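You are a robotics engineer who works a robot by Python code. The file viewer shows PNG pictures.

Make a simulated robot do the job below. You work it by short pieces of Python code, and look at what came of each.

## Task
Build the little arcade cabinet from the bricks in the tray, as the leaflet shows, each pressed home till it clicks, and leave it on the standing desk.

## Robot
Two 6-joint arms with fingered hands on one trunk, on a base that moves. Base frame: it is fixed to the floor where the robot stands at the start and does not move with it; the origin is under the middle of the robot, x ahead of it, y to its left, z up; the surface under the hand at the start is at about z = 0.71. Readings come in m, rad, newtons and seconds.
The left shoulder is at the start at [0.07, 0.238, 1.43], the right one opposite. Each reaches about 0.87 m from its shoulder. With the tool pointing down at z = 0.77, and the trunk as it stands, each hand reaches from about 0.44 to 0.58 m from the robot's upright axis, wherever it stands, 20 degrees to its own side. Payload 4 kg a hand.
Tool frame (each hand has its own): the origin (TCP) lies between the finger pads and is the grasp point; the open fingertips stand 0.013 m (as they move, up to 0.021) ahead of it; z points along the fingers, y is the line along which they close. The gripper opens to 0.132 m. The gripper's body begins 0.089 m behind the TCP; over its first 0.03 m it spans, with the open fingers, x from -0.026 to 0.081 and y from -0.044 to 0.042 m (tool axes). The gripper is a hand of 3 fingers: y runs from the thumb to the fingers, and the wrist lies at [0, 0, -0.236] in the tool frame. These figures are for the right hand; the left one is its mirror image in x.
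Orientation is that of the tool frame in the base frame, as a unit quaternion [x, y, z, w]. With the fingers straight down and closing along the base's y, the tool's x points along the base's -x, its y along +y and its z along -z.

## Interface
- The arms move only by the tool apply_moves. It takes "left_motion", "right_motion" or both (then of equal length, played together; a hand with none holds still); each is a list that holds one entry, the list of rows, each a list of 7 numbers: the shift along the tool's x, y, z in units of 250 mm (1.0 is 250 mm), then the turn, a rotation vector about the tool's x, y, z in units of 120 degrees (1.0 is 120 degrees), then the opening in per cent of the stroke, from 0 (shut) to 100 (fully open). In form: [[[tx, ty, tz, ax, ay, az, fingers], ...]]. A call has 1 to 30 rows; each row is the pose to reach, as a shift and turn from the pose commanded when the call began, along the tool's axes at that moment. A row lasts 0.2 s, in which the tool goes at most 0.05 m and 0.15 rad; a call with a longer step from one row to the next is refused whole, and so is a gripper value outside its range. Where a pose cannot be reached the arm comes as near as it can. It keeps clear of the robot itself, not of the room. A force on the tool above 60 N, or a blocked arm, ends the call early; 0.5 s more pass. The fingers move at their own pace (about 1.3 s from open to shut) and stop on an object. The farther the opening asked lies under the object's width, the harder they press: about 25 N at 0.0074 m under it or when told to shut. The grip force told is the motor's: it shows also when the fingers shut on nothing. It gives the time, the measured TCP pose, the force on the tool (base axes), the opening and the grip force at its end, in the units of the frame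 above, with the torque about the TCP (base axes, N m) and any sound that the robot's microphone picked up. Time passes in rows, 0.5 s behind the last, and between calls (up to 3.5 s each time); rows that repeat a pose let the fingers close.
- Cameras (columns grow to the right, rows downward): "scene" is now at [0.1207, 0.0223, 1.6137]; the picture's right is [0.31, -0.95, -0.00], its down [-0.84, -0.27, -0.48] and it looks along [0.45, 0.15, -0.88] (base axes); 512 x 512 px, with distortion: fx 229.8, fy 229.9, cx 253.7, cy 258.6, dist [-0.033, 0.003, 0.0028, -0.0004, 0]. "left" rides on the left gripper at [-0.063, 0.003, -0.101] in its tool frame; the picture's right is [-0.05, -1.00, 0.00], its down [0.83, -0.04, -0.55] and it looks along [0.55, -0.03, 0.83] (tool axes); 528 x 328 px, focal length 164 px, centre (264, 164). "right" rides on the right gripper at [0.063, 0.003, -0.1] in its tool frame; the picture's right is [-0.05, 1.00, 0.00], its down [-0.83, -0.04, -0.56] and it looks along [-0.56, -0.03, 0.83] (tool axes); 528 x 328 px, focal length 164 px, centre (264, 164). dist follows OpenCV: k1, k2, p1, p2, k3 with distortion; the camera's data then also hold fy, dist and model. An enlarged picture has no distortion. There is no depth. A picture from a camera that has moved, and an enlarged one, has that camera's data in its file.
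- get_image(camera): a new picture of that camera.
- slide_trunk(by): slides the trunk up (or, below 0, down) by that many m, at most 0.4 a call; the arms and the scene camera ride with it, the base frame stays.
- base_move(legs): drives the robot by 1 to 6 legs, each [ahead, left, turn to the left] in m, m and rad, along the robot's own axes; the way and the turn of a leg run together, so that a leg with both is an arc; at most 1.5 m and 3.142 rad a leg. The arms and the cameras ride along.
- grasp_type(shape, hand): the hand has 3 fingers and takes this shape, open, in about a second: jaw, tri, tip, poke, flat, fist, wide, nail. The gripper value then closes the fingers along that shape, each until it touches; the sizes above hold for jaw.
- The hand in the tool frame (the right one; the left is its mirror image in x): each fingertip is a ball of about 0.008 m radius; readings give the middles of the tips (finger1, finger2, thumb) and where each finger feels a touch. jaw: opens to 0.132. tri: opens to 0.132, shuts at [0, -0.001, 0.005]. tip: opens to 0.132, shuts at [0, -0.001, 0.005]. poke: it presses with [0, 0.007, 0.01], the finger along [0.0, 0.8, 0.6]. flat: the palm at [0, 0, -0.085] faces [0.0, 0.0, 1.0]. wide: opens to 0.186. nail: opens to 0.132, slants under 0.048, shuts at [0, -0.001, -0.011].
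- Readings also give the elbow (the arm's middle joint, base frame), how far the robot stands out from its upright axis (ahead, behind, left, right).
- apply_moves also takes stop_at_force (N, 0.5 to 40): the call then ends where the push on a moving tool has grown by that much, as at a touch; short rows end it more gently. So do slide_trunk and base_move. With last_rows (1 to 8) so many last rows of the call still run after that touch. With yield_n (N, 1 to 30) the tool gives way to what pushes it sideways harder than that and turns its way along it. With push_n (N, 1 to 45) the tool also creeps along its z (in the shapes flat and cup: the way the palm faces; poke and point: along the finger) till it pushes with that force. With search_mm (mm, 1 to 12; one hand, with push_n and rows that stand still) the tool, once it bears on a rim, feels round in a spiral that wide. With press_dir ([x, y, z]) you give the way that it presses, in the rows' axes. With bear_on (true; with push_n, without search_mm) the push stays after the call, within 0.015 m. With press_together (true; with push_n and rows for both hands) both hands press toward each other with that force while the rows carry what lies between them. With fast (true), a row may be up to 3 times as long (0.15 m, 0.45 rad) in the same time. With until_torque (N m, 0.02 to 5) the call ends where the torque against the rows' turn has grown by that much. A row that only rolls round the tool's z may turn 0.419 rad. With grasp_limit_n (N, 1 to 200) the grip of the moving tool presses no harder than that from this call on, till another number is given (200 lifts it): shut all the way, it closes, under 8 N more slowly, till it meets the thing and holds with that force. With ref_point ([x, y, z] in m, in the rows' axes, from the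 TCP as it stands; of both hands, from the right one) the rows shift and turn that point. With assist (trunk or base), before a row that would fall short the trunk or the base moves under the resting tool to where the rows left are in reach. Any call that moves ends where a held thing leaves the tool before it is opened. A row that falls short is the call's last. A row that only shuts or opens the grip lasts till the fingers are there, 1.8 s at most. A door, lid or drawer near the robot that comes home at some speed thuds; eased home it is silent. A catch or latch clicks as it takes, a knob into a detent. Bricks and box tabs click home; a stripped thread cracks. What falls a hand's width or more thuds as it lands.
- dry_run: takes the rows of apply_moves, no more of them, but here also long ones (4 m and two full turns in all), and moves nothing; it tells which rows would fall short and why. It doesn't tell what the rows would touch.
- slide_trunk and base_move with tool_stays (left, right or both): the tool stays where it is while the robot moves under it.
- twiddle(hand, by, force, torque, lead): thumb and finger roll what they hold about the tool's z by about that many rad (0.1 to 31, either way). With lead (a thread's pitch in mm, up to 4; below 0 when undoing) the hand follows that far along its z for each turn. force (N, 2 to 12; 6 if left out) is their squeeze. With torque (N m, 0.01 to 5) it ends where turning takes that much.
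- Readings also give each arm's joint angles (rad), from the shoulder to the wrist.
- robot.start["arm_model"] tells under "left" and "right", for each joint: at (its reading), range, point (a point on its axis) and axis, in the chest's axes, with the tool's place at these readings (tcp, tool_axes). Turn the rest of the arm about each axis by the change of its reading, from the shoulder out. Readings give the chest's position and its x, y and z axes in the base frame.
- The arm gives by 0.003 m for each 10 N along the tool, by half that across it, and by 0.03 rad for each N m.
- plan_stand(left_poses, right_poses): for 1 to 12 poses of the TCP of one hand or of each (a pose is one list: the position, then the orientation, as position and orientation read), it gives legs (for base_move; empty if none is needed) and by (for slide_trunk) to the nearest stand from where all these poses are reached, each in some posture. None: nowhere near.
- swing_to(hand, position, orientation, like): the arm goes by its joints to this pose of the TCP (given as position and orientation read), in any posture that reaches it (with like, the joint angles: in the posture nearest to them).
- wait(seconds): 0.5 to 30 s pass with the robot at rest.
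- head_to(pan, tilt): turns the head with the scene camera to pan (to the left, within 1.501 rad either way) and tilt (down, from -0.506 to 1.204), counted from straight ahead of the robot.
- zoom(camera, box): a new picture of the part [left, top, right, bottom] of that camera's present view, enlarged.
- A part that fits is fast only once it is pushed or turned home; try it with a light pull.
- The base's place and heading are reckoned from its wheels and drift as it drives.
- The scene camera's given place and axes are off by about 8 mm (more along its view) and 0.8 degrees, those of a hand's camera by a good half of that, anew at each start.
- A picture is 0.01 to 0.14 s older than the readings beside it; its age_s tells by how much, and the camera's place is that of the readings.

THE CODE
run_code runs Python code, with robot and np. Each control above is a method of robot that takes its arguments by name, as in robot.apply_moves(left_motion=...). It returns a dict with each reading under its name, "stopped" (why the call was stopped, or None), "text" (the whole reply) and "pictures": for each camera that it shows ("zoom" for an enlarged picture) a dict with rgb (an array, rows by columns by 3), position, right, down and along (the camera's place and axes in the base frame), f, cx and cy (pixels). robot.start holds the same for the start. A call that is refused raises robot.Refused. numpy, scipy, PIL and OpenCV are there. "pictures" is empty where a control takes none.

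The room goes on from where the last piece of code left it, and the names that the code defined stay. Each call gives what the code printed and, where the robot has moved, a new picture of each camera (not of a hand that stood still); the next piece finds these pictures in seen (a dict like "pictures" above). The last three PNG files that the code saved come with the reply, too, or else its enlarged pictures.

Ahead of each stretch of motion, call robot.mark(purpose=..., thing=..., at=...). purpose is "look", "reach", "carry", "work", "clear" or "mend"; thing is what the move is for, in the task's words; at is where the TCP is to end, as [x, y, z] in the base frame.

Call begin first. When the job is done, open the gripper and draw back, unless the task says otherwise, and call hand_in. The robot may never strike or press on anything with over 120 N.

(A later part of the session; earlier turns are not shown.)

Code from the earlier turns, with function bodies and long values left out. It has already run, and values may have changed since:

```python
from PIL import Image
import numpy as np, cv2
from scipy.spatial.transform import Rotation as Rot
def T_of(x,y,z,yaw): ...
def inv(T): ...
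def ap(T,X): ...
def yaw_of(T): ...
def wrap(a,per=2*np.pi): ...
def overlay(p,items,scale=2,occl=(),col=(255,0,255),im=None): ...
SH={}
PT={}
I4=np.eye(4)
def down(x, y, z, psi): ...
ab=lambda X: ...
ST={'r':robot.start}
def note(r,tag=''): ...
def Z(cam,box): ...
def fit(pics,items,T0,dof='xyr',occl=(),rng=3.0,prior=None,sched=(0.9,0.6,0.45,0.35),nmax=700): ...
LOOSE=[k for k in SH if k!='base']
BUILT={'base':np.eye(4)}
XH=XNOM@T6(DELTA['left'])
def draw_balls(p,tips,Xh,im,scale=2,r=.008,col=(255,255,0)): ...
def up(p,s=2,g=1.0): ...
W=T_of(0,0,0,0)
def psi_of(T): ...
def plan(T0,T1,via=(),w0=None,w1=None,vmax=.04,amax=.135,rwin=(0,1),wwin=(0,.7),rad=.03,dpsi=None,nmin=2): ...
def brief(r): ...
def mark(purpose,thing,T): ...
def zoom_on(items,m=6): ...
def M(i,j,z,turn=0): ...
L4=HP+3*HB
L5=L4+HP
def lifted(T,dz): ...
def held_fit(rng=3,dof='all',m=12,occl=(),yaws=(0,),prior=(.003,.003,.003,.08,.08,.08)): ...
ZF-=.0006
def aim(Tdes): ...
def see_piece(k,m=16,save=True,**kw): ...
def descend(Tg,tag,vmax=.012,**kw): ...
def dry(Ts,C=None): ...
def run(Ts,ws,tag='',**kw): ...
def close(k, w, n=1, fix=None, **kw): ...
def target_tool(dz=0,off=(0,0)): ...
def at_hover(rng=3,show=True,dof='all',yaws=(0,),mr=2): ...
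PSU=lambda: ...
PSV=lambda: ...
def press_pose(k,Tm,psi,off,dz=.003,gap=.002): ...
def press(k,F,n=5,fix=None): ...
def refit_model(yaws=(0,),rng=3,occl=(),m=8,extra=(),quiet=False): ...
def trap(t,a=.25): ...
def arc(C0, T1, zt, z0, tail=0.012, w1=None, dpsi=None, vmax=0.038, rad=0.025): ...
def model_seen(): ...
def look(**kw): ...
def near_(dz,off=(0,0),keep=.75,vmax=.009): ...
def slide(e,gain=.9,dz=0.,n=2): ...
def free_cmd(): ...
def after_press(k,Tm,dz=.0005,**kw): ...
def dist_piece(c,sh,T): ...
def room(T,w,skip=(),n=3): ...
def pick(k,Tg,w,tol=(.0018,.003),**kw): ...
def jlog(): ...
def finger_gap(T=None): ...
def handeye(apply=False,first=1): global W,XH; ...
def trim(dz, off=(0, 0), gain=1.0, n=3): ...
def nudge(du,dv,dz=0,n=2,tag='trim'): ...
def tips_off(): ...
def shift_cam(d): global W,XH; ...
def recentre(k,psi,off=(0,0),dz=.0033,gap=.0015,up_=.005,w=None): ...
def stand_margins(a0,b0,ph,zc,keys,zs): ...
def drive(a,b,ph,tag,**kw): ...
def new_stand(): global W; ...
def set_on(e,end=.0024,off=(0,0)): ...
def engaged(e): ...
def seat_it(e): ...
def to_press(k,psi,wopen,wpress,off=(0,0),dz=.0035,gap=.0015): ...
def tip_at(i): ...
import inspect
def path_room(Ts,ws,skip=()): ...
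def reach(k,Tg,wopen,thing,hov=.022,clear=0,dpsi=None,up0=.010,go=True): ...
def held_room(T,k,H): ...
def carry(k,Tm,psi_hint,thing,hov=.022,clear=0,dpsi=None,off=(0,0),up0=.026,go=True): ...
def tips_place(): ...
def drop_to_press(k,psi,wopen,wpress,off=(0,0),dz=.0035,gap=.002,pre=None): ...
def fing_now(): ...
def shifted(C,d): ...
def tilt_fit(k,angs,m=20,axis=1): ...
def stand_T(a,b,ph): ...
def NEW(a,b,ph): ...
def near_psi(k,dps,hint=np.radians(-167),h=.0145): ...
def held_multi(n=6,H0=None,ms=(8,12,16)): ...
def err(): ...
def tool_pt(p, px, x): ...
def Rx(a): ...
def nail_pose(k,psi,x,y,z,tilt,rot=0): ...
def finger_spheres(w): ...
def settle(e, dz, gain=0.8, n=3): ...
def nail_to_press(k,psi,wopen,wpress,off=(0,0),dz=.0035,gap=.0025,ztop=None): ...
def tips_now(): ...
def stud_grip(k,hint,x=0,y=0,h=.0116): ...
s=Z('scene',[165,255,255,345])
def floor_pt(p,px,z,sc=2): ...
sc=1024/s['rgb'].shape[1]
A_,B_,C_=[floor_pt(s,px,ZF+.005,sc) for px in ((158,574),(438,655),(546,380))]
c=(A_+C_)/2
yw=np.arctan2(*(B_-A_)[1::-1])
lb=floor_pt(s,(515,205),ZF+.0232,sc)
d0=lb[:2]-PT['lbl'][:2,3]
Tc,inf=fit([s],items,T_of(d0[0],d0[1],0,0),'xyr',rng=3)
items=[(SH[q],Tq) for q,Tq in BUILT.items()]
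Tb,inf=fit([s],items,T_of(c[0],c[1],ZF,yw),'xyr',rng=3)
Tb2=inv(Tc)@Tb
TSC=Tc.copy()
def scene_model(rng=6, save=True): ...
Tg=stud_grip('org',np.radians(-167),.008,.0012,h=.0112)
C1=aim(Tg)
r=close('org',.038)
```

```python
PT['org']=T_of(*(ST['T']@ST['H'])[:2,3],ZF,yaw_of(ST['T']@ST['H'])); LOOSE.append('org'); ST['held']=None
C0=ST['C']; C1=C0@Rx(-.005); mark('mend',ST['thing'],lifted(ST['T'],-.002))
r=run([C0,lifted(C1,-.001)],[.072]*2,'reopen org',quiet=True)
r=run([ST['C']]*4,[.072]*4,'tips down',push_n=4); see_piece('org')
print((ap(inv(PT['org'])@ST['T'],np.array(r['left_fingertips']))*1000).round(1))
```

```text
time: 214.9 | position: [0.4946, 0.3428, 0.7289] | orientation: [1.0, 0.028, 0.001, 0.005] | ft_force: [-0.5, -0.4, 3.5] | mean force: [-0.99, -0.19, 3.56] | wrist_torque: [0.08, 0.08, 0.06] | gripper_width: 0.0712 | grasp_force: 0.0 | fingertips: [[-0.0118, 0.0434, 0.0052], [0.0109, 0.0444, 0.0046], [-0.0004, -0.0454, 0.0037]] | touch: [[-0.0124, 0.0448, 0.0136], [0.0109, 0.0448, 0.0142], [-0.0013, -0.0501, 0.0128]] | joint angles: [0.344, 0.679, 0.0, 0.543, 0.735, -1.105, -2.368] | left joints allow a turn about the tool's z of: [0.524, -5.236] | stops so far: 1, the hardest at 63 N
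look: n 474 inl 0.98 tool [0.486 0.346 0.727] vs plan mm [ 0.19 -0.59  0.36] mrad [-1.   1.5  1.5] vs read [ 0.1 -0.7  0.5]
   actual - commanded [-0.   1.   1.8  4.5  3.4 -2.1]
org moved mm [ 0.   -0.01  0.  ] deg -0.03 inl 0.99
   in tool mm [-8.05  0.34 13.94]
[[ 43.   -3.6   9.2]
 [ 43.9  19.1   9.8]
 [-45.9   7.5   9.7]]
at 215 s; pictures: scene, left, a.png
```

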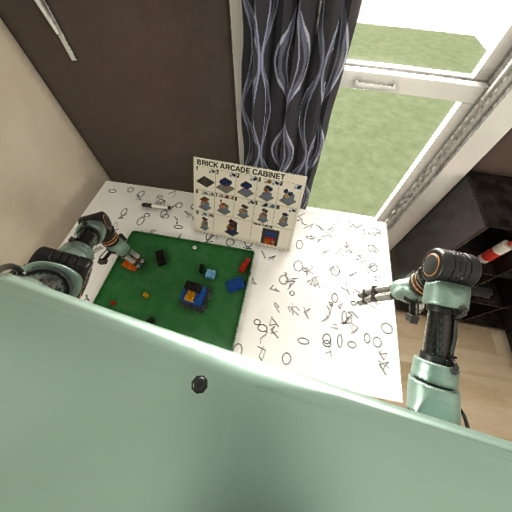

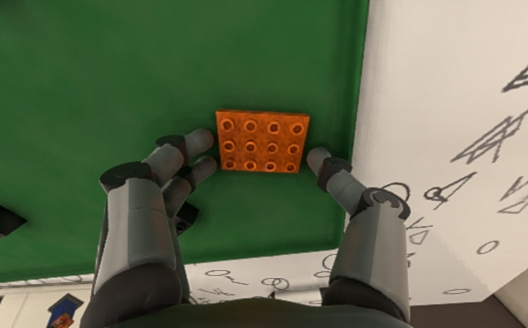

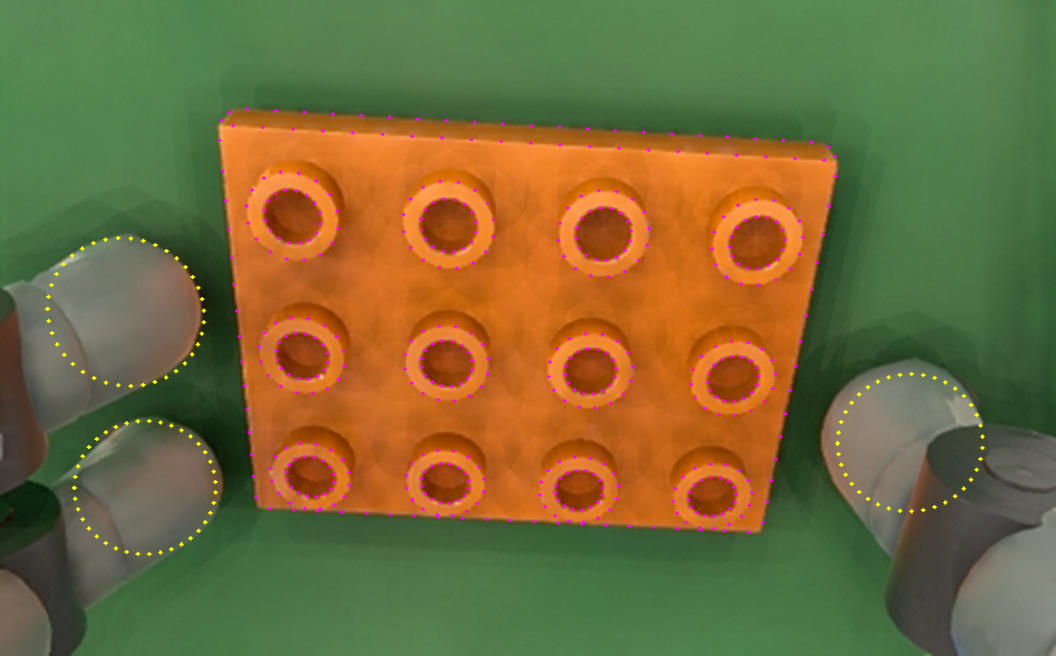

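```python
r=close('org',.044,n=2,push_n=3,grasp_limit_n=4); print((ap(inv(ST['H']),np.array(r['left_fingertips']))*1000).round(1))
```

```text
time: 216.0 | position: [0.4961, 0.3413, 0.7303] | orientation: [1.0, 0.027, 0.002, 0.005] | ft_force: [-0.1, 0.8, 2.9] | mean force: [0.2, 0.72, 4.19] | wrist_torque: [0.01, 0.01, 0.01] | gripper_width: 0.0578 | grasp_force: 4.2 | fingertips: [[-0.0118, 0.0356, 0.0049], [0.012, 0.0359, 0.0048], [-0.0003, -0.0392, 0.004]] | touch: [[-0.0124, 0.0299, 0.009], [0.0123, 0.0293, 0.0082], [0.0005, -0.0333, 0.0076]] | joint angles: [0.335, 0.681, 0.0, 0.557, 0.74, -1.108, -2.365] | left joints allow a turn about the tool's z of: [0.524, -5.236] | stops so far: 1, the hardest at 63 N
look: n 0 inl 0.00 tool [0.487 0.346 0.727] vs plan mm [ 0.93 -0.1   0.52] mrad [ 1.1 -3.5 -3.5] vs read [0. 0. 0.]
   actual - commanded [ 1.2  0.9  1.3  4.4  0.8 -3.2]
held org in tool mm [-8.44 -1.17 14.57] change [ 0.58 -1.39  0.15] mrad [2. 2. 3.] up [-0.001 -0.002] inl 0.98 sd [0.01 0.03 0.06 1.64 1.97 0.85]
[[ 36.7  -3.3  10.1]
 [ 36.9  20.5  10.3]
 [-38.2   8.   10.1]]
at 216 s; pictures: scene, left, a.png
```

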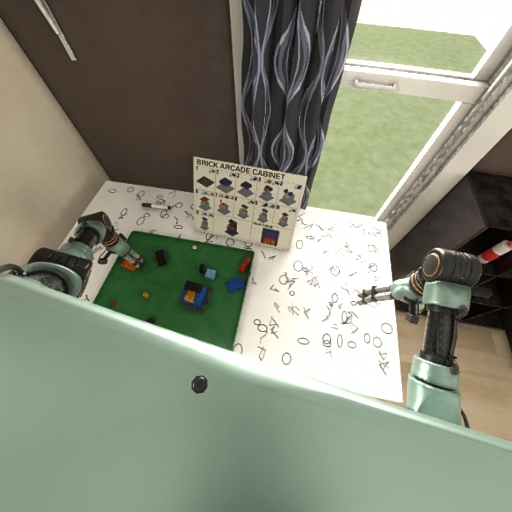

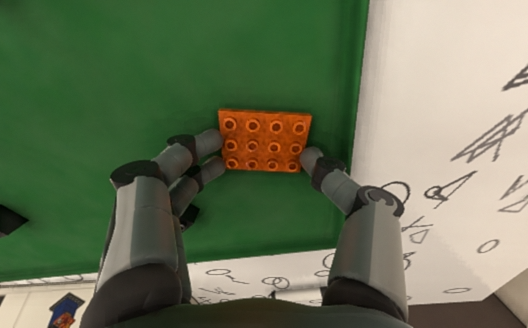

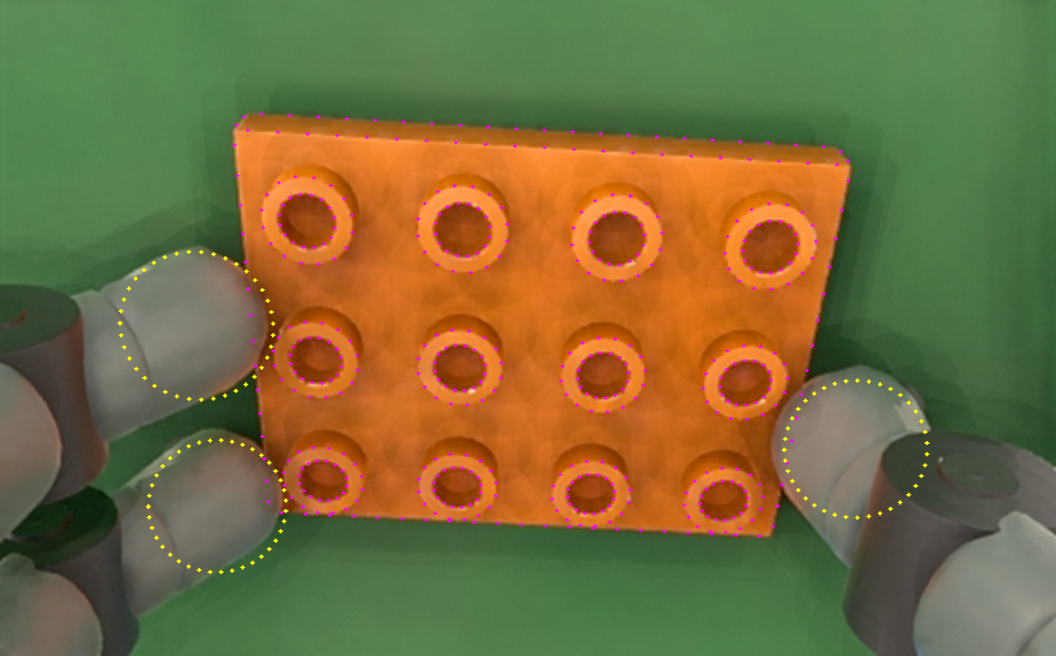

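```python
C0=ST['C']; Ts=[lifted(C0,z) for z in (.003,.007,.012)]
mark('carry',ST['thing'],PT['base']@M(2.5,1,L4)); r=run(Ts,[ST['w']]*3,'lift org'); T,inf,p=(look(log=False),held_fit(rng=4,m=16))[1]
print((ap(inv(ST['H']),np.array(r['left_fingertips']))*1000).round(1),'plate z',T[2,3]-ZF)
Image.fromarray(draw_balls(p,np.array(ST['r']['left_fingertips']),XH,overlay(p,[(SH['org'],T)],im=up(p,2,.75)))).save('a.png')
```

```text
time: 217.3 | position: [0.495, 0.3426, 0.7388] | orientation: [1.0, 0.027, 0.001, 0.008] | ft_force: [0.4, 0.7, -0.1] | wrist_torque: [0.03, 0.01, 0.0] | gripper_width: 0.0411 | grasp_force: 3.9 | fingertips: [[-0.0111, 0.0279, 0.0053], [0.0117, 0.0279, 0.0049], [-0.0002, -0.0281, 0.0028]] | joint angles: [0.295, 0.7, 0.0, 0.634, 0.759, -1.147, -2.332] | left joints allow a turn about the tool's z of: [0.698, -5.236] | stops so far: 1, the hardest at 63 N | stopped in row 3 (left hand): the held thing left the tool; the commanded pose is now the measured one
look: n 6 inl 0.50 tool [0.486 0.346 0.736] vs plan mm [-0.35 -0.02 -0.1 ] mrad [-0.2  0.1  1.1] vs read [-1.3 -0.4 -0.5]
   actual - commanded [ 0.1  0.5 -0.8 -1.3  3.5  3.9]
held org in tool mm [-8.85 -1.46 23.83] change [-0.42 -0.29  9.26] mrad [  6.   1. -14.] up [ 0.    -0.002] inl 0.97 sd [0.02 0.04 0.08 1.98 2.81 1.02]
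[[ 29.   -2.6  19.1]
 [ 29.2  20.2  19.5]
 [-26.9   8.9  20.6]] plate z -0.0004932201475665865
at 217 s; pictures: scene, left, a.png
```

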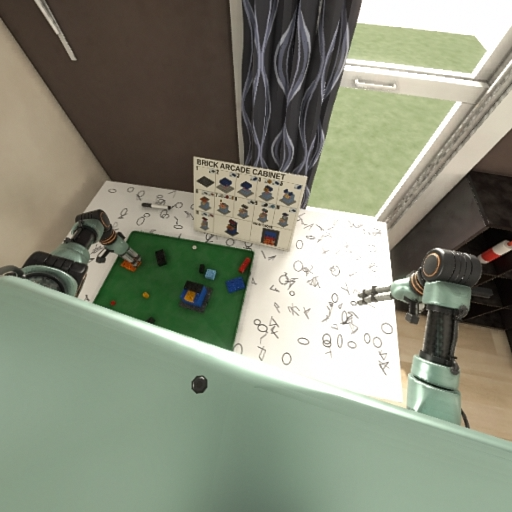

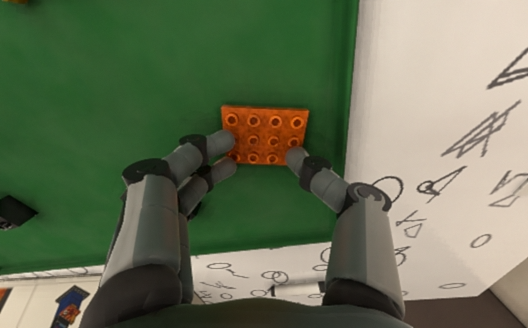

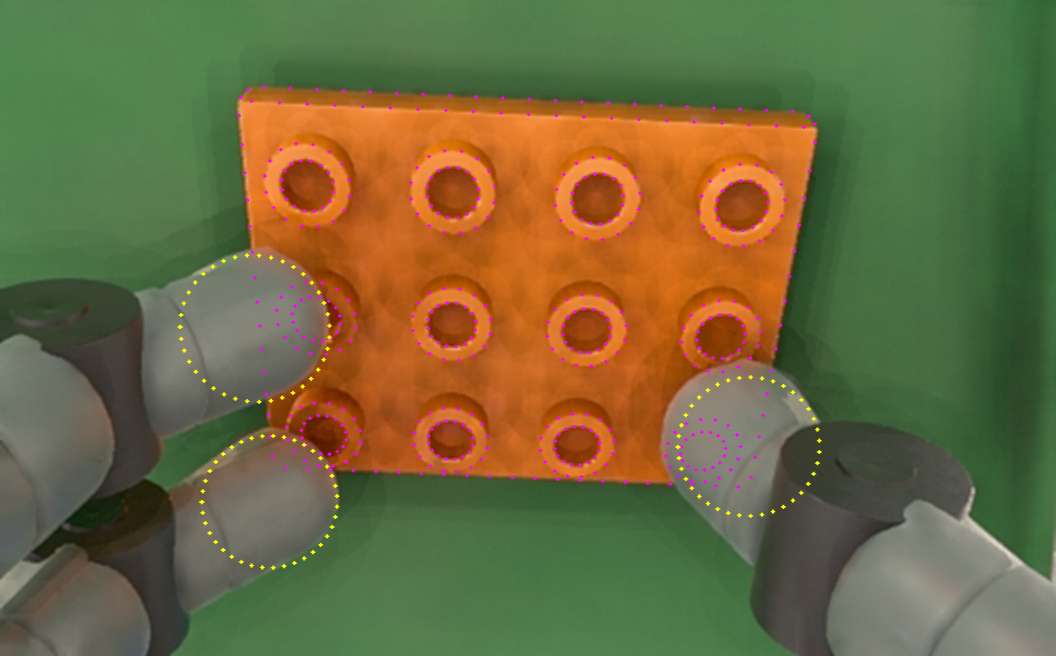

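```python
PT['org']=T_of(*(ST['T']@ST['H'])[:2,3],ZF,yaw_of(ST['T']@ST['H'])); LOOSE.append('org'); ST['held']=None
def across(k,hint): return min([yaw_of(PT[k]),wrap(yaw_of(PT[k])+np.pi)],key=lambda a:abs(wrap(a-hint)))
psi=across('org',np.radians(-87)); Tg=nail_pose('org',psi,0,.0006,-.0015,-.01)
C0=ST['C']; ST['D'][3:]*=.5; mid=aim(down(*PT['org'][:2,3],ZF+.040,psi-np.radians(40))); Th=aim(lifted(Tg,.020))
print(np.degrees(psi),dry([mid,Th,lifted(aim(Tg),-.003)]),room(mid,.132))
Ts,ws=plan(C0,mid,w0=.06,w1=.11,vmax=.01,amax=.148,rwin=(0,1),wwin=(.2,1))
mark('mend',ST['thing'],Tg); r=run(Ts,ws,'off org',grasp_limit_n=200,quiet=True)
r=note(robot.grasp_type(shape='nail',hand='left'),'nail'); ST['w']=.132; ST['shape']='nail'
Ts,ws=plan(mid,Th,w0=.0475,w1=.0475,vmax=.006,amax=.10,rwin=(0,.9),nmin=10); Ts=[Ts[0]]+Ts; ws=[.0475]+ws
print(len(Ts),[round(T[2,3]-ZF,3) for T in Ts]); r=run(Ts,ws,'over org'); see_piece('org',m=30); print((tips_now()*1000).round(1))
```

```text
-85.89294612820233 every row is in reach [('rim', np.float64(18.7)), ('kbr', np.float64(23.5)), ('org', np.float64(38.2))]
11 [np.float64(0.04), np.float64(0.04), np.float64(0.039), np.float64(0.036), np.float64(0.033), np.float64(0.03), np.float64(0.027), np.float64(0.024), np.float64(0.022), np.float64(0.02), np.float64(0.019)]
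time: 223.0 | position: [0.4865, 0.342, 0.734] | orientation: [0.682, 0.731, 0.003, 0.004] | ft_force: [1.1, -0.1, 0.4] | wrist_torque: [-0.03, 0.01, 0.0] | gripper_width: 0.0485 | grasp_force: 0.0 | fingertips: [[-0.0117, 0.0321, -0.0109], [0.0124, 0.0316, -0.0109], [0.0008, -0.0325, -0.0127]] | joint angles: [0.25, 0.707, 0.0, 0.668, 0.777, -1.122, -0.735] | left joints allow a turn about the tool's z of: [2.269, -3.665] | stops so far: 1, the hardest at 63 N
look: n 498 inl 0.77 tool [0.477 0.347 0.732] vs plan mm [-0.81  0.96 -0.45] mrad [-0.3  0.2  9.7] vs read [-1.6  0.6 -0.5]
   actual - commanded [-0.8  1.  -0.4 -0.3  0.2  9.7]
org moved mm [ 0. -0.  0.] deg -0.01 inl 0.95
   in tool mm [-0.49  0.02 18.85]
[[-11.7  32.1 -11. ]
 [ 12.4  31.7 -11. ]
 [  0.5 -33.2 -11.8]]
at 223 s; pictures: scene, left, a.png
```

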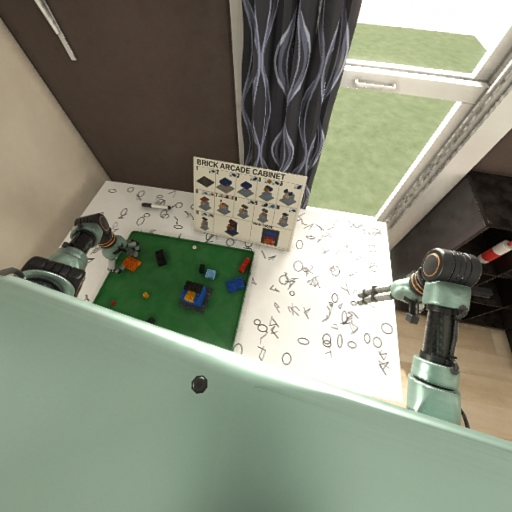

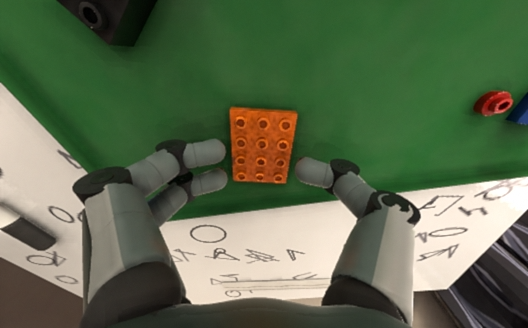

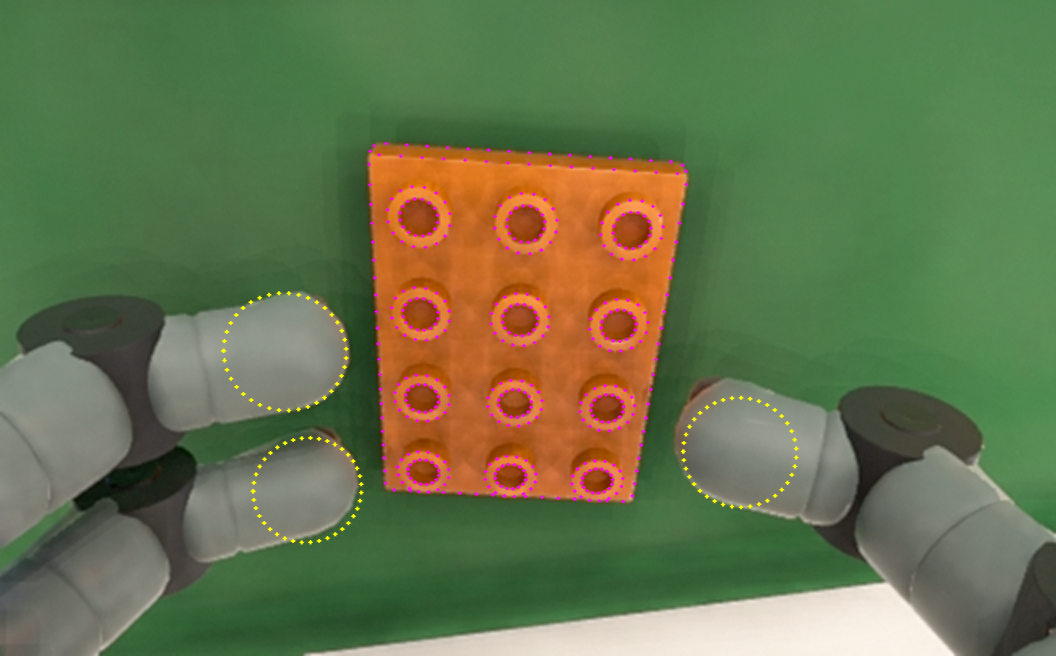

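```python
Tg=nail_pose('org',psi,0,0,-.0018,-.01); mark('reach',ST['thing'],Tg); r=descend(Tg,'down nail',vmax=.008); see_piece('org',m=30)
print((ap(inv(PT['org'])@ST['T'],np.array(r['left_fingertips']))*1000).round(1))
```

```text
time: 224.4 | position: [0.4859, 0.3417, 0.7132] | orientation: [0.687, 0.727, 0.003, 0.004] | ft_force: [-0.5, -0.2, -0.7] | wrist_torque: [0.01, -0.02, 0.01] | gripper_width: 0.0485 | grasp_force: 0.1 | fingertips: [[-0.0117, 0.0321, -0.0109], [0.0124, 0.0316, -0.0109], [0.0008, -0.0325, -0.0127]] | joint angles: [0.374, 0.663, 0.0, 0.442, 0.737, -1.031, -0.85] | left joints allow a turn about the tool's z of: [2.094, -3.84] | stops so far: 1, the hardest at 63 N
look: n 486 inl 0.86 tool [0.477 0.347 0.71 ] vs plan mm [-1.27  0.71 -1.22] mrad [2.  3.2 7.7] vs read [-1.3  0.4 -1. ]
   actual - commanded [-1.3  0.7 -1.2  2.   3.2  7.7]
org moved mm [ 0.02 -0.02  0.  ] deg -0.02 inl 0.97
   in tool mm [ 0.21  0.52 -2.57]
[[ 12.   31.5   8.5]
 [-12.1  31.    8.6]
 [ -0.6 -33.1   9.9]]
at 224 s; pictures: scene, left, a.png
```

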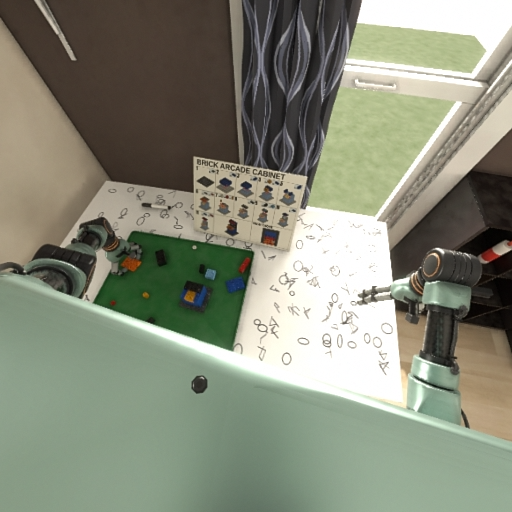

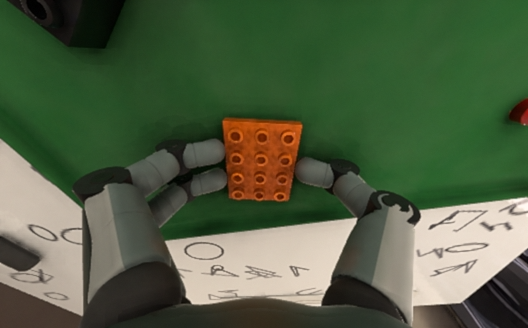

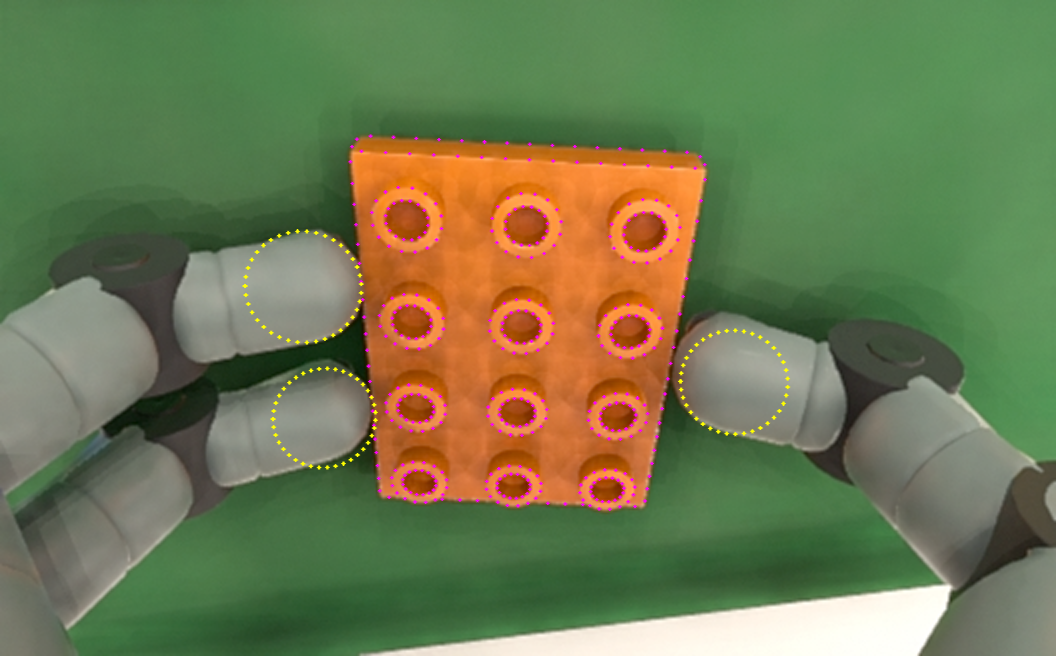

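```python
def nail_take(k,Tm,n=3,lim=5,lift=(.004,.012,.020)):
    r=run([ST['C']]*n,[ST['w']]*n,'nails down',push_n=3); f=look(log=False)
    if r['left_ft_force'][2]<1.5 and 'left_touch' not in r: print('NOT ON THE FLOOR'); return False
    r=close(k,0.,n=2,push_n=3,grasp_limit_n=lim); print((ap(inv(ST['H']),np.array(r['left_fingertips']))*1000).round(1))
    if lift is None: return True
    C0=ST['C']; Ts=[lifted(C0,z) for z in lift]
    mark('carry',ST['thing'],PT['base']@Tm); r=run(Ts,[0.]*len(Ts),'lift '+k); f=look(log=False); T,inf,p=held_fit(rng=3,m=16)
    print((ap(inv(ST['H']),np.array(r['left_fingertips']))*1000).round(1),'height',round(T[2,3]-ZF,4))
    Image.fromarray(draw_balls(p,np.array(ST['r']['left_fingertips']),XH,overlay(p,[(SH[k],T)],im=up(p,2,.75)))).save('a.png'); return not r['stopped']
ok=nail_take('org',M(2.5,1,L4))
```

```text
time: 225.5 | position: [0.4866, 0.342, 0.711] | orientation: [0.687, 0.727, 0.004, 0.004] | ft_force: [-0.2, -0.8, 4.1] | mean force: [-0.39, -0.06, 2.74] | wrist_torque: [0.01, -0.04, -0.02] | gripper_width: 0.0484 | grasp_force: 0.0 | fingertips: [[-0.0119, 0.0307, -0.0107], [0.0124, 0.0316, -0.0109], [0.0008, -0.0325, -0.0127]] | touch: [-, [0.0123, 0.028, -0.0028], [-0.0003, -0.0305, -0.0033]] | joint angles: [0.393, 0.658, 0.0, 0.41, 0.731, -1.019, -0.864] | left joints allow a turn about the tool's z of: [2.094, -3.84] | stops so far: 1, the hardest at 63 N
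look: n 484 inl 0.87 tool [0.477 0.347 0.709] vs plan mm [-0.78  0.99  1.02] mrad [4.  1.8 6.8] vs read [-0.9  0.5  0.2]
   actual - commanded [-0.9  1.   1.3  0.9  3.1  2.1]
time: 226.4 | position: [0.4865, 0.3421, 0.7113] | orientation: [0.687, 0.727, 0.004, 0.003] | ft_force: [-0.6, 0.2, 3.7] | mean force: [0.04, 0.37, 3.89] | wrist_torque: [-0.01, 0.05, 0.0] | gripper_width: 0.0427 | grasp_force: 5.2 | fingertips: [[-0.0126, 0.0291, -0.0109], [0.0122, 0.0293, -0.0112], [0.0004, -0.0301, -0.0123]] | touch: [[-0.0117, 0.0241, -0.0086], [0.0121, 0.024, -0.0088], [0.0, -0.0238, -0.0091]] | joint angles: [0.387, 0.66, 0.0, 0.421, 0.731, -1.025, -0.859] | left joints allow a turn about the tool's z of: [2.094, -3.84] | stops so far: 1, the hardest at 63 N
look: n 60 inl 0.85 tool [0.478 0.349 0.711] vs plan mm [0.59 2.54 1.94] mrad [15.8  2.5 -4.4] vs read [-0.2  3.   1.9]
   actual - commanded [-0.3  3.   2.3 16.   3.  -1.7]
held org in tool mm [ 0.35 -0.05 -2.77] change [ 2.67  0.7  -1.36] mrad [ 1. 20.  6.] up [ 0.002 -0.02 ] inl 0.99 sd [0.05 0.01 0.06 1.75 1.34 0.77]
[[ 13.   29.1   8.4]
 [-11.8  29.3   8.7]
 [ -0.1 -30.1   9.2]]
time: 227.5 | position: [0.4876, 0.342, 0.7334] | orientation: [0.687, 0.727, 0.003, 0.004] | ft_force: [-0.3, -0.1, 0.0] | wrist_torque: [0.02, -0.02, -0.02] | gripper_width: 0.0414 | grasp_force: 4.7 | fingertips: [[-0.0126, 0.0291, -0.0109], [0.0117, 0.029, -0.0109], [-0.0004, -0.0287, -0.0116]] | touch: [[-0.0138, 0.0245, -0.0044], [0.0139, 0.0245, -0.0049], [-0.0009, -0.0229, -0.0036]] | joint angles: [0.258, 0.702, 0.0, 0.654, 0.771, -1.119, -0.75] | left joints allow a turn about the tool's z of: [2.269, -3.665] | stops so far: 1, the hardest at 63 N
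look: n 135 inl 0.77 tool [0.477 0.349 0.731] vs plan mm [-1.08  2.62  1.92] mrad [ 4.6 -2.5 -1.9] vs read [-2.2  2.6  0.7]
   actual - commanded [-1.1  2.6  1.9  4.6 -2.5 -1.9]
held org in tool mm [0.21 0.66 0.72] change [-0.14  0.71  3.49] mrad [22.  1.  0.] up [ 0.019 -0.008] inl 0.99 sd [0.05 0.01 0.07 1.82 1.33 0.73]
[[ 12.8  28.1  12.5]
 [-11.5  28.   12.5]
 [  0.6 -29.7  11.4]] height 0.0175
at 227 s; pictures: scene, left, a.png
```

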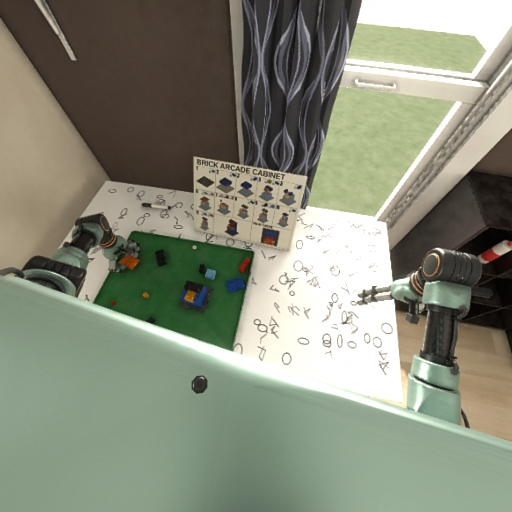

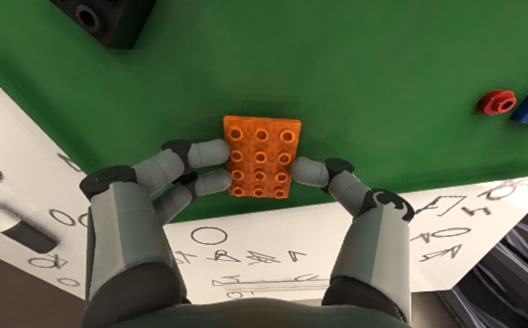

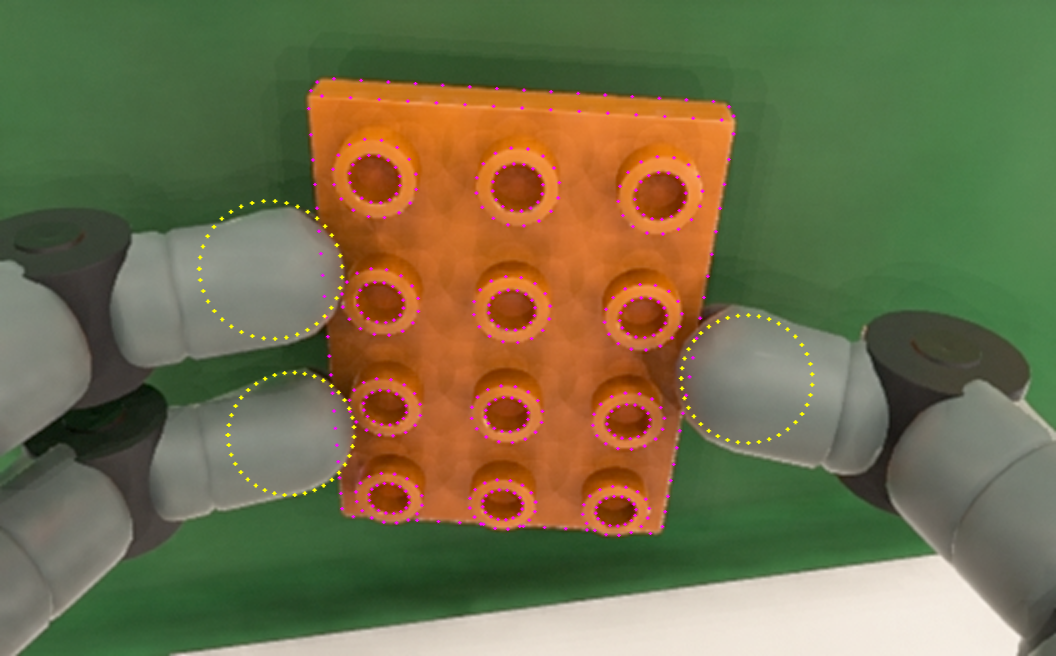

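```python
H1=ST['H'].copy(); r=note(robot.wait(seconds=1.5),'wait'); brief(r); T,inf,p=held_fit(rng=2,m=16)
print((ap(inv(ST['H']),np.array(r['left_fingertips']))*1000).round(1),(ap(inv(ST['H']),np.array(r['left_touch']))*1000).round(1))
a=Z('left',[190,125,260,205]); b=Z('left',[270,135,340,205]); Image.fromarray(up(a,2,.7)).save('a.png'); Image.fromarray(up(b,2,.7)).save('b.png')
```

```text
time: 229.0 | position: [0.4876, 0.3421, 0.7332] | orientation: [0.687, 0.727, 0.003, 0.004] | ft_force: [-0.8, 0.6, 0.4] | mean force: [-0.2, -0.14, 0.23] | wrist_torque: [0.01, 0.02, -0.02] | gripper_width: 0.0414 | grasp_force: 5.3 | fingertips: [[-0.0126, 0.0291, -0.0109], [0.0117, 0.029, -0.0109], [-0.0004, -0.0287, -0.0116]] | touch: [[-0.0144, 0.0239, -0.004], [0.0146, 0.0242, -0.0045], [-0.0006, -0.0227, -0.0036]] | joint angles: [0.26, 0.702, 0.0, 0.653, 0.771, -1.119, -0.752] | stops so far: 1, the hardest at 63 N
held org in tool mm [0.2  0.65 0.75] change [-0.01 -0.01  0.03] mrad [-0.  0. -0.] up [ 0.019 -0.008] inl 0.98 sd [0.04 0.01 0.06 1.76 1.32 0.72]
[[ 12.8  28.1  12.6]
 [-11.5  28.   12.5]
 [  0.6 -29.7  11.4]] [[ 14.6  23.1   5.5]
 [-14.4  23.4   6. ]
 [  0.8 -23.5   3.6]]
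at 229 s; pictures: scene, a.png, b.png
```

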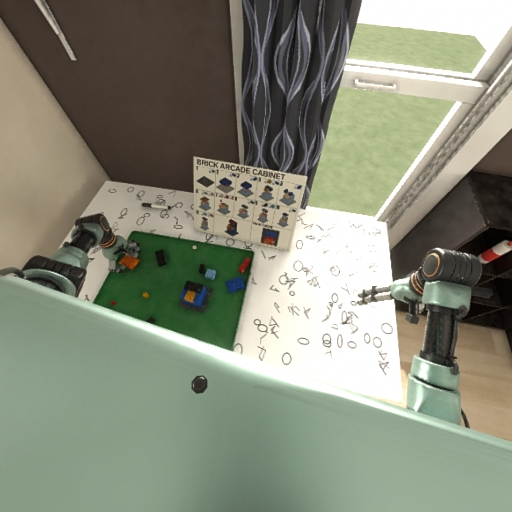

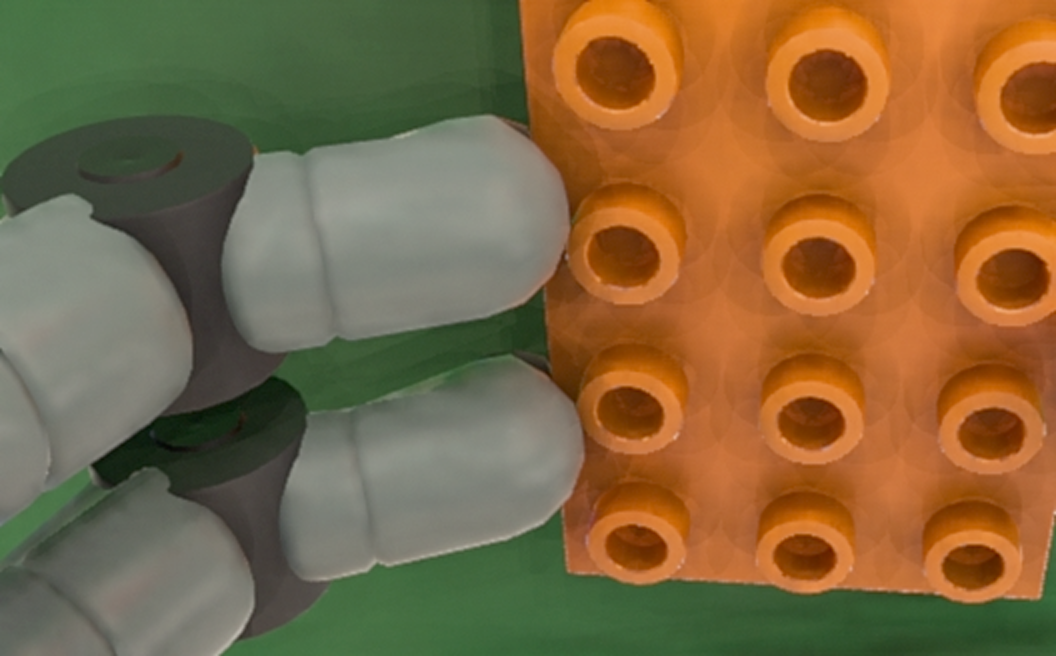

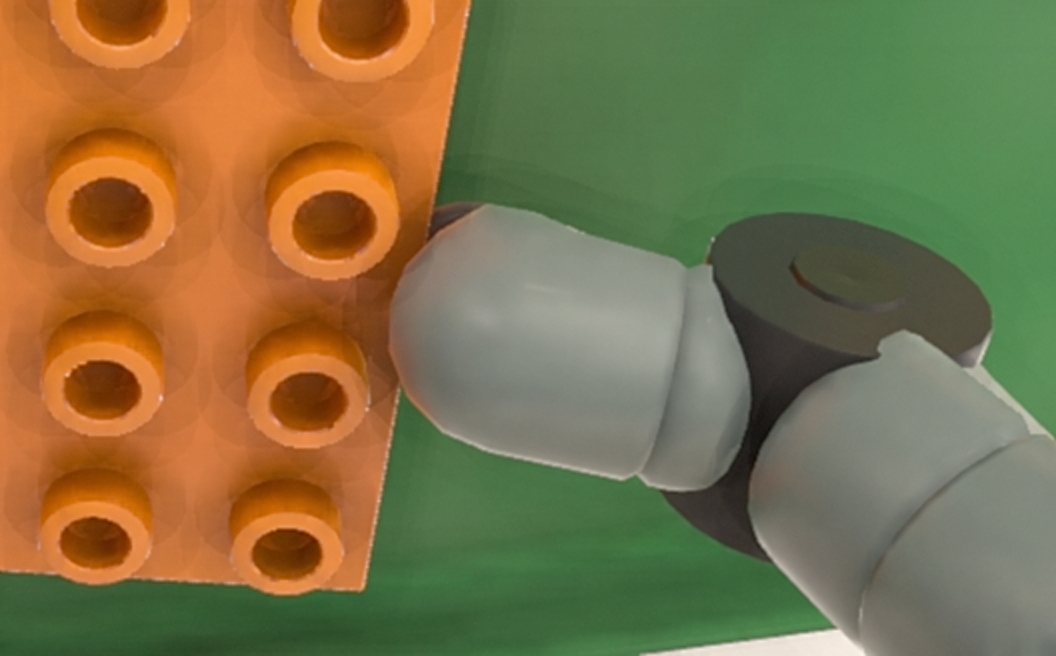

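```python
r=carry('org',M(2.5,3.5,L5),PSV(),ST['thing'],hov=.015,up0=.03,clear=.806)
if r: e=at_hover(mr=5); tips_place()
```

```text
rows 15 least room: fingers ('kpl', 19.7) piece ('kpl', 11.0) psi -77
time: 232.3 | position: [0.5128, 0.0364, 0.8012] | orientation: [0.626, 0.78, 0.009, 0.008] | ft_force: [0.0, 1.1, 0.6] | wrist_torque: [-0.04, -0.03, -0.02] | gripper_width: 0.0412 | grasp_force: 5.4 | fingertips: [[-0.0126, 0.0291, -0.0109], [0.0117, 0.029, -0.0109], [0.0, -0.0278, -0.0119]] | touch: [[-0.0151, 0.0244, -0.0031], [0.0159, 0.0246, -0.0031], [-0.0001, -0.0219, -0.0044]] | joint angles: [-0.26, 0.307, 0.0, 1.895, 0.293, -1.593, 0.112] | left joints allow a turn about the tool's z of: [2.967, -2.793] | stops so far: 1, the hardest at 63 N
look: n 777 inl 0.70 tool [0.504 0.043 0.799] vs plan mm [-1.28  1.78 -0.21] mrad [ 0.7  6.2 -4.1] vs read [-1.1  2.  -0.5]
model moved mm [-0.02  0.04  0.  ] deg 0.03 inl 0.59
look: n 779 inl 0.69 tool [0.504 0.043 0.799] vs plan mm [-0.02  0.03 -0.01] mrad [-0.1 -0.3 -0.2] vs read [-1.1  2.  -0.5]
   actual - commanded [-1.3  1.8 -0.2  0.6  5.9 -4.3]
held org in tool mm [-0.22  1.46  1.7 ] change [-0.42  0.81  0.95] mrad [11. -9. -1.] up [0.015 0.011] inl 0.93 sd [0.05 0.01 0.07 1.82 1.36 0.76]
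model moved mm [-0.04  0.01  0.  ] deg 0.02 inl 0.63
piece vs target (u,v,z): mm [-1.14 -0.38 13.85] mrad [-17.  -7.  -5.]
tips from the place [[11.4, 26.9, 27.1], [-12.9, 26.9, 27.2], [-1.5, -30.0, 26.7]]
at 232 s; pictures: scene, left, a.png
```

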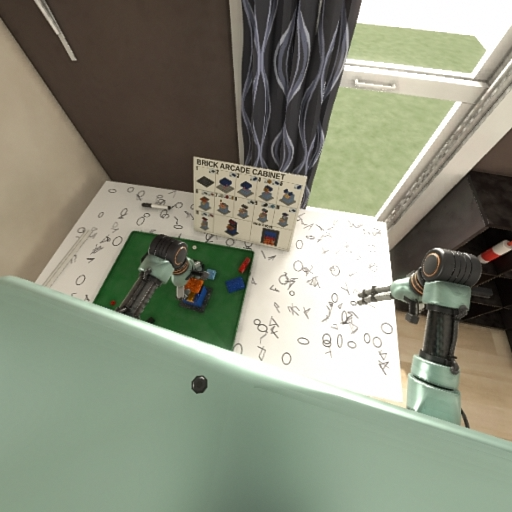

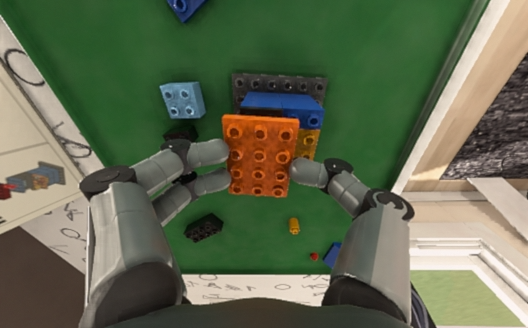

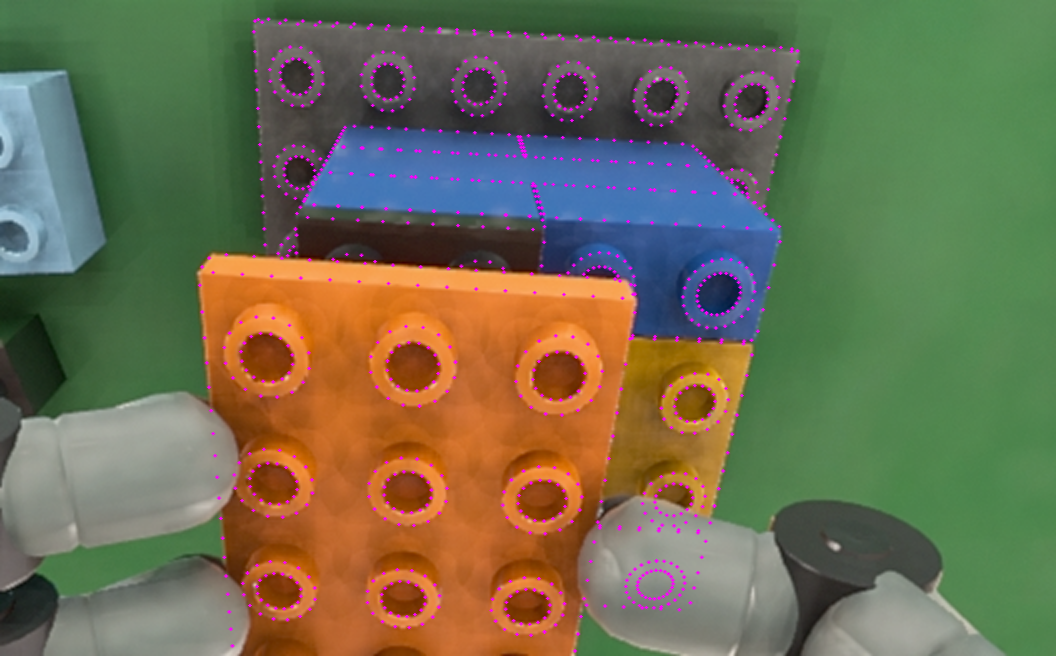

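```python
r=settle(e,.0030,gain=.7,n=4); e=at_hover(); tips_place()
```

```text
time: 233.5 | position: [0.5132, 0.0345, 0.7921] | orientation: [0.623, 0.782, 0.018, 0.012] | ft_force: [0.7, -0.3, 0.5] | wrist_torque: [-0.01, 0.03, 0.01] | gripper_width: 0.0412 | grasp_force: 5.2 | fingertips: [[-0.0126, 0.0291, -0.0109], [0.0117, 0.029, -0.0109], [0.0, -0.0278, -0.0119]] | touch: [[-0.0145, 0.0245, -0.0033], [0.0166, 0.0252, -0.0036], [0.0003, -0.0217, -0.0039]] | joint angles: [-0.269, 0.286, 0.0, 1.874, 0.267, -1.552, 0.108] | left joints allow a turn about the tool's z of: [2.967, -2.793] | stops so far: 1, the hardest at 63 N
look: n 814 inl 0.74 tool [0.505 0.041 0.789] vs plan mm [-0.9   0.75  0.95] mrad [1.6 3.5 0.3] vs read [-1.2  1.6 -0.1]
   actual - commanded [-0.9  0.7  1.   1.6  3.5  0.3]
held org in tool mm [-0.22  1.45  1.68] change [ 0.   -0.01 -0.02] mrad [ 1. -0. -0.] up [0.001 0.002] inl 0.92 sd [0.05 0.01 0.07 1.82 1.4  0.75]
model moved mm [0.02 0.01 0.  ] deg -0.02 inl 0.62
piece vs target (u,v,z): mm [0.77 0.01 4.19] mrad [-2. -1.  4.]
tips from the place [[13.2, 27.1, 17.8], [-11.1, 27.0, 18.0], [0.7, -29.8, 16.5]]
at 234 s; pictures: scene, left, a.png
```

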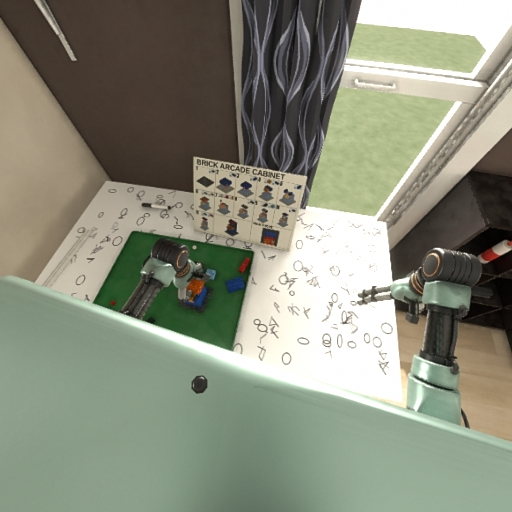

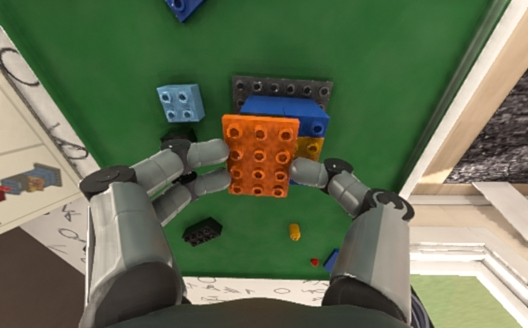

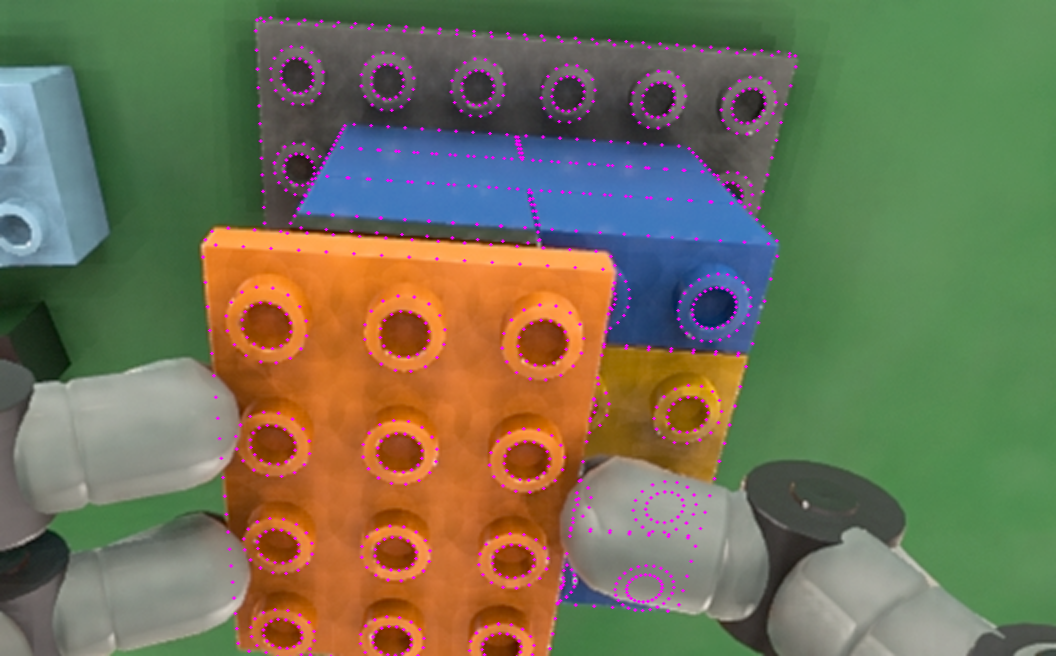

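```python
PT['org']=ST['T']@ST['H']; ST['held']=None; LOOSE.append('org'); zL5=(PT['base']@M(0,0,L5))[2,3]
def end_grip(k,hint,x,h): 
    T=near_psi(k,(np.pi/2,-np.pi/2),hint,h=h); return T@T_of(x,0,0,0)@Rx(-.012)
Tg=end_grip('org',np.radians(-167),.008,.007); C0=ST['C']; ST['D'][3:]*=.5; A=aim(lifted(Tg,.016)); d=wrap(psi_of(A)-psi_of(C0))
top=A.copy(); top[2,3]=zL5+.039; top[:3,:3]=Rot.from_rotvec([0,0,-d*.55]).as_matrix()@A[:3,:3]; top[:2,3]=(A[:2,3]+C0[:2,3])/2
Ts,ws=plan(C0,top,via=[[*C0[:2,3],C0[2,3]+.018]],w0=.0475,vmax=.012,amax=.145,rad=.008,rwin=(.3,1))
mark('reach',ST['thing'],Tg); r=run([C0]+Ts,[.0475]+ws,'off org',grasp_limit_n=200,quiet=True)
r=note(robot.grasp_type(shape='tip',hand='left'),'tip'); ST['w']=.132; ST['shape']='tip'
Ts,ws=plan(top,A,w0=.11,w1=.078,vmax=.006,amax=.14,wwin=(0,.4)); r=run(Ts,ws,'over org')
def loose_on_model(k,rng=3):
    oc=[(SH[k],PT[k])]; LOOSE.remove(k); f=look(occl=oc,log=False); refit_model(occl=oc,rng=3); LOOSE.append(k)
    p=zoom_on(oc,m=16); T,inf=fit([p],[(SH[k],I4)],PT[k],'all',rng=rng,prior=[.003,.003,.003,.08,.08,.08]); PT[k]=T
    Tl=inv(PT['base'])@T; print(k,'inl %.2f'%inf['inl'],'on model',((Tl[:3,3]-ST['Tm'][:3,3])*1000).round(1),'up',Tl[:2,2].round(3),'in tool',((inv(ST['T'])@T)[:3,3]*1000).round(1))
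    print((ap(inv(T)@ST['T'],np.array(ST['r']['left_fingertips']))*1000).round(1))
    Image.fromarray(draw_balls(p,np.array(ST['r']['left_fingertips']),XH,overlay(p,[(SH[k],T)],im=up(p,2,.75)))).save('a.png')
loose_on_model('org')
```

```text
time: 239.7 | position: [0.5222, 0.0369, 0.8159] | orientation: [0.994, 0.112, -0.002, 0.007] | ft_force: [0.1, 0.1, -0.7] | wrist_torque: [-0.02, -0.02, 0.0] | gripper_width: 0.0778 | grasp_force: 0.1 | fingertips: [[-0.0121, 0.0473, 0.0056], [0.0115, 0.0471, 0.0052], [-0.0005, -0.0479, 0.0049]] | joint angles: [-0.206, 0.316, 0.0, 1.895, 0.323, -1.677, -1.447] | left joints allow a turn about the tool's z of: [1.571, -4.363] | stops so far: 1, the hardest at 63 N
look: n 1162 inl 0.60 tool [0.515 0.043 0.815] vs plan mm [-0.25  1.27  0.48] mrad [ 0.2  5.4 -0.4] vs read [-0.3  2.2  0.8]
model moved mm [-0.03  0.02  0.  ] deg 0.14 inl 0.73
look: n 1161 inl 0.62 tool [0.515 0.043 0.815] vs plan mm [-0.03 -0.03  0.03] mrad [-0.  -0.1  0.1] vs read [-0.3  2.2  0.8]
   actual - commanded [-0.3  1.2  0.5  0.2  5.2 -0.3]
model moved mm [-0.02 -0.05  0.  ] deg 0.01 inl 0.71
org inl 0.94 on model [ 0.9 -0.3  3.9] up [0.004 0.002] in tool [-9.   0.2 27.5]
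[[ 46.8  -3.2  22.7]
 [ 46.6  20.4  23. ]
 [-48.4   8.6  21.9]]
at 240 s; pictures: scene, left, a.png
```

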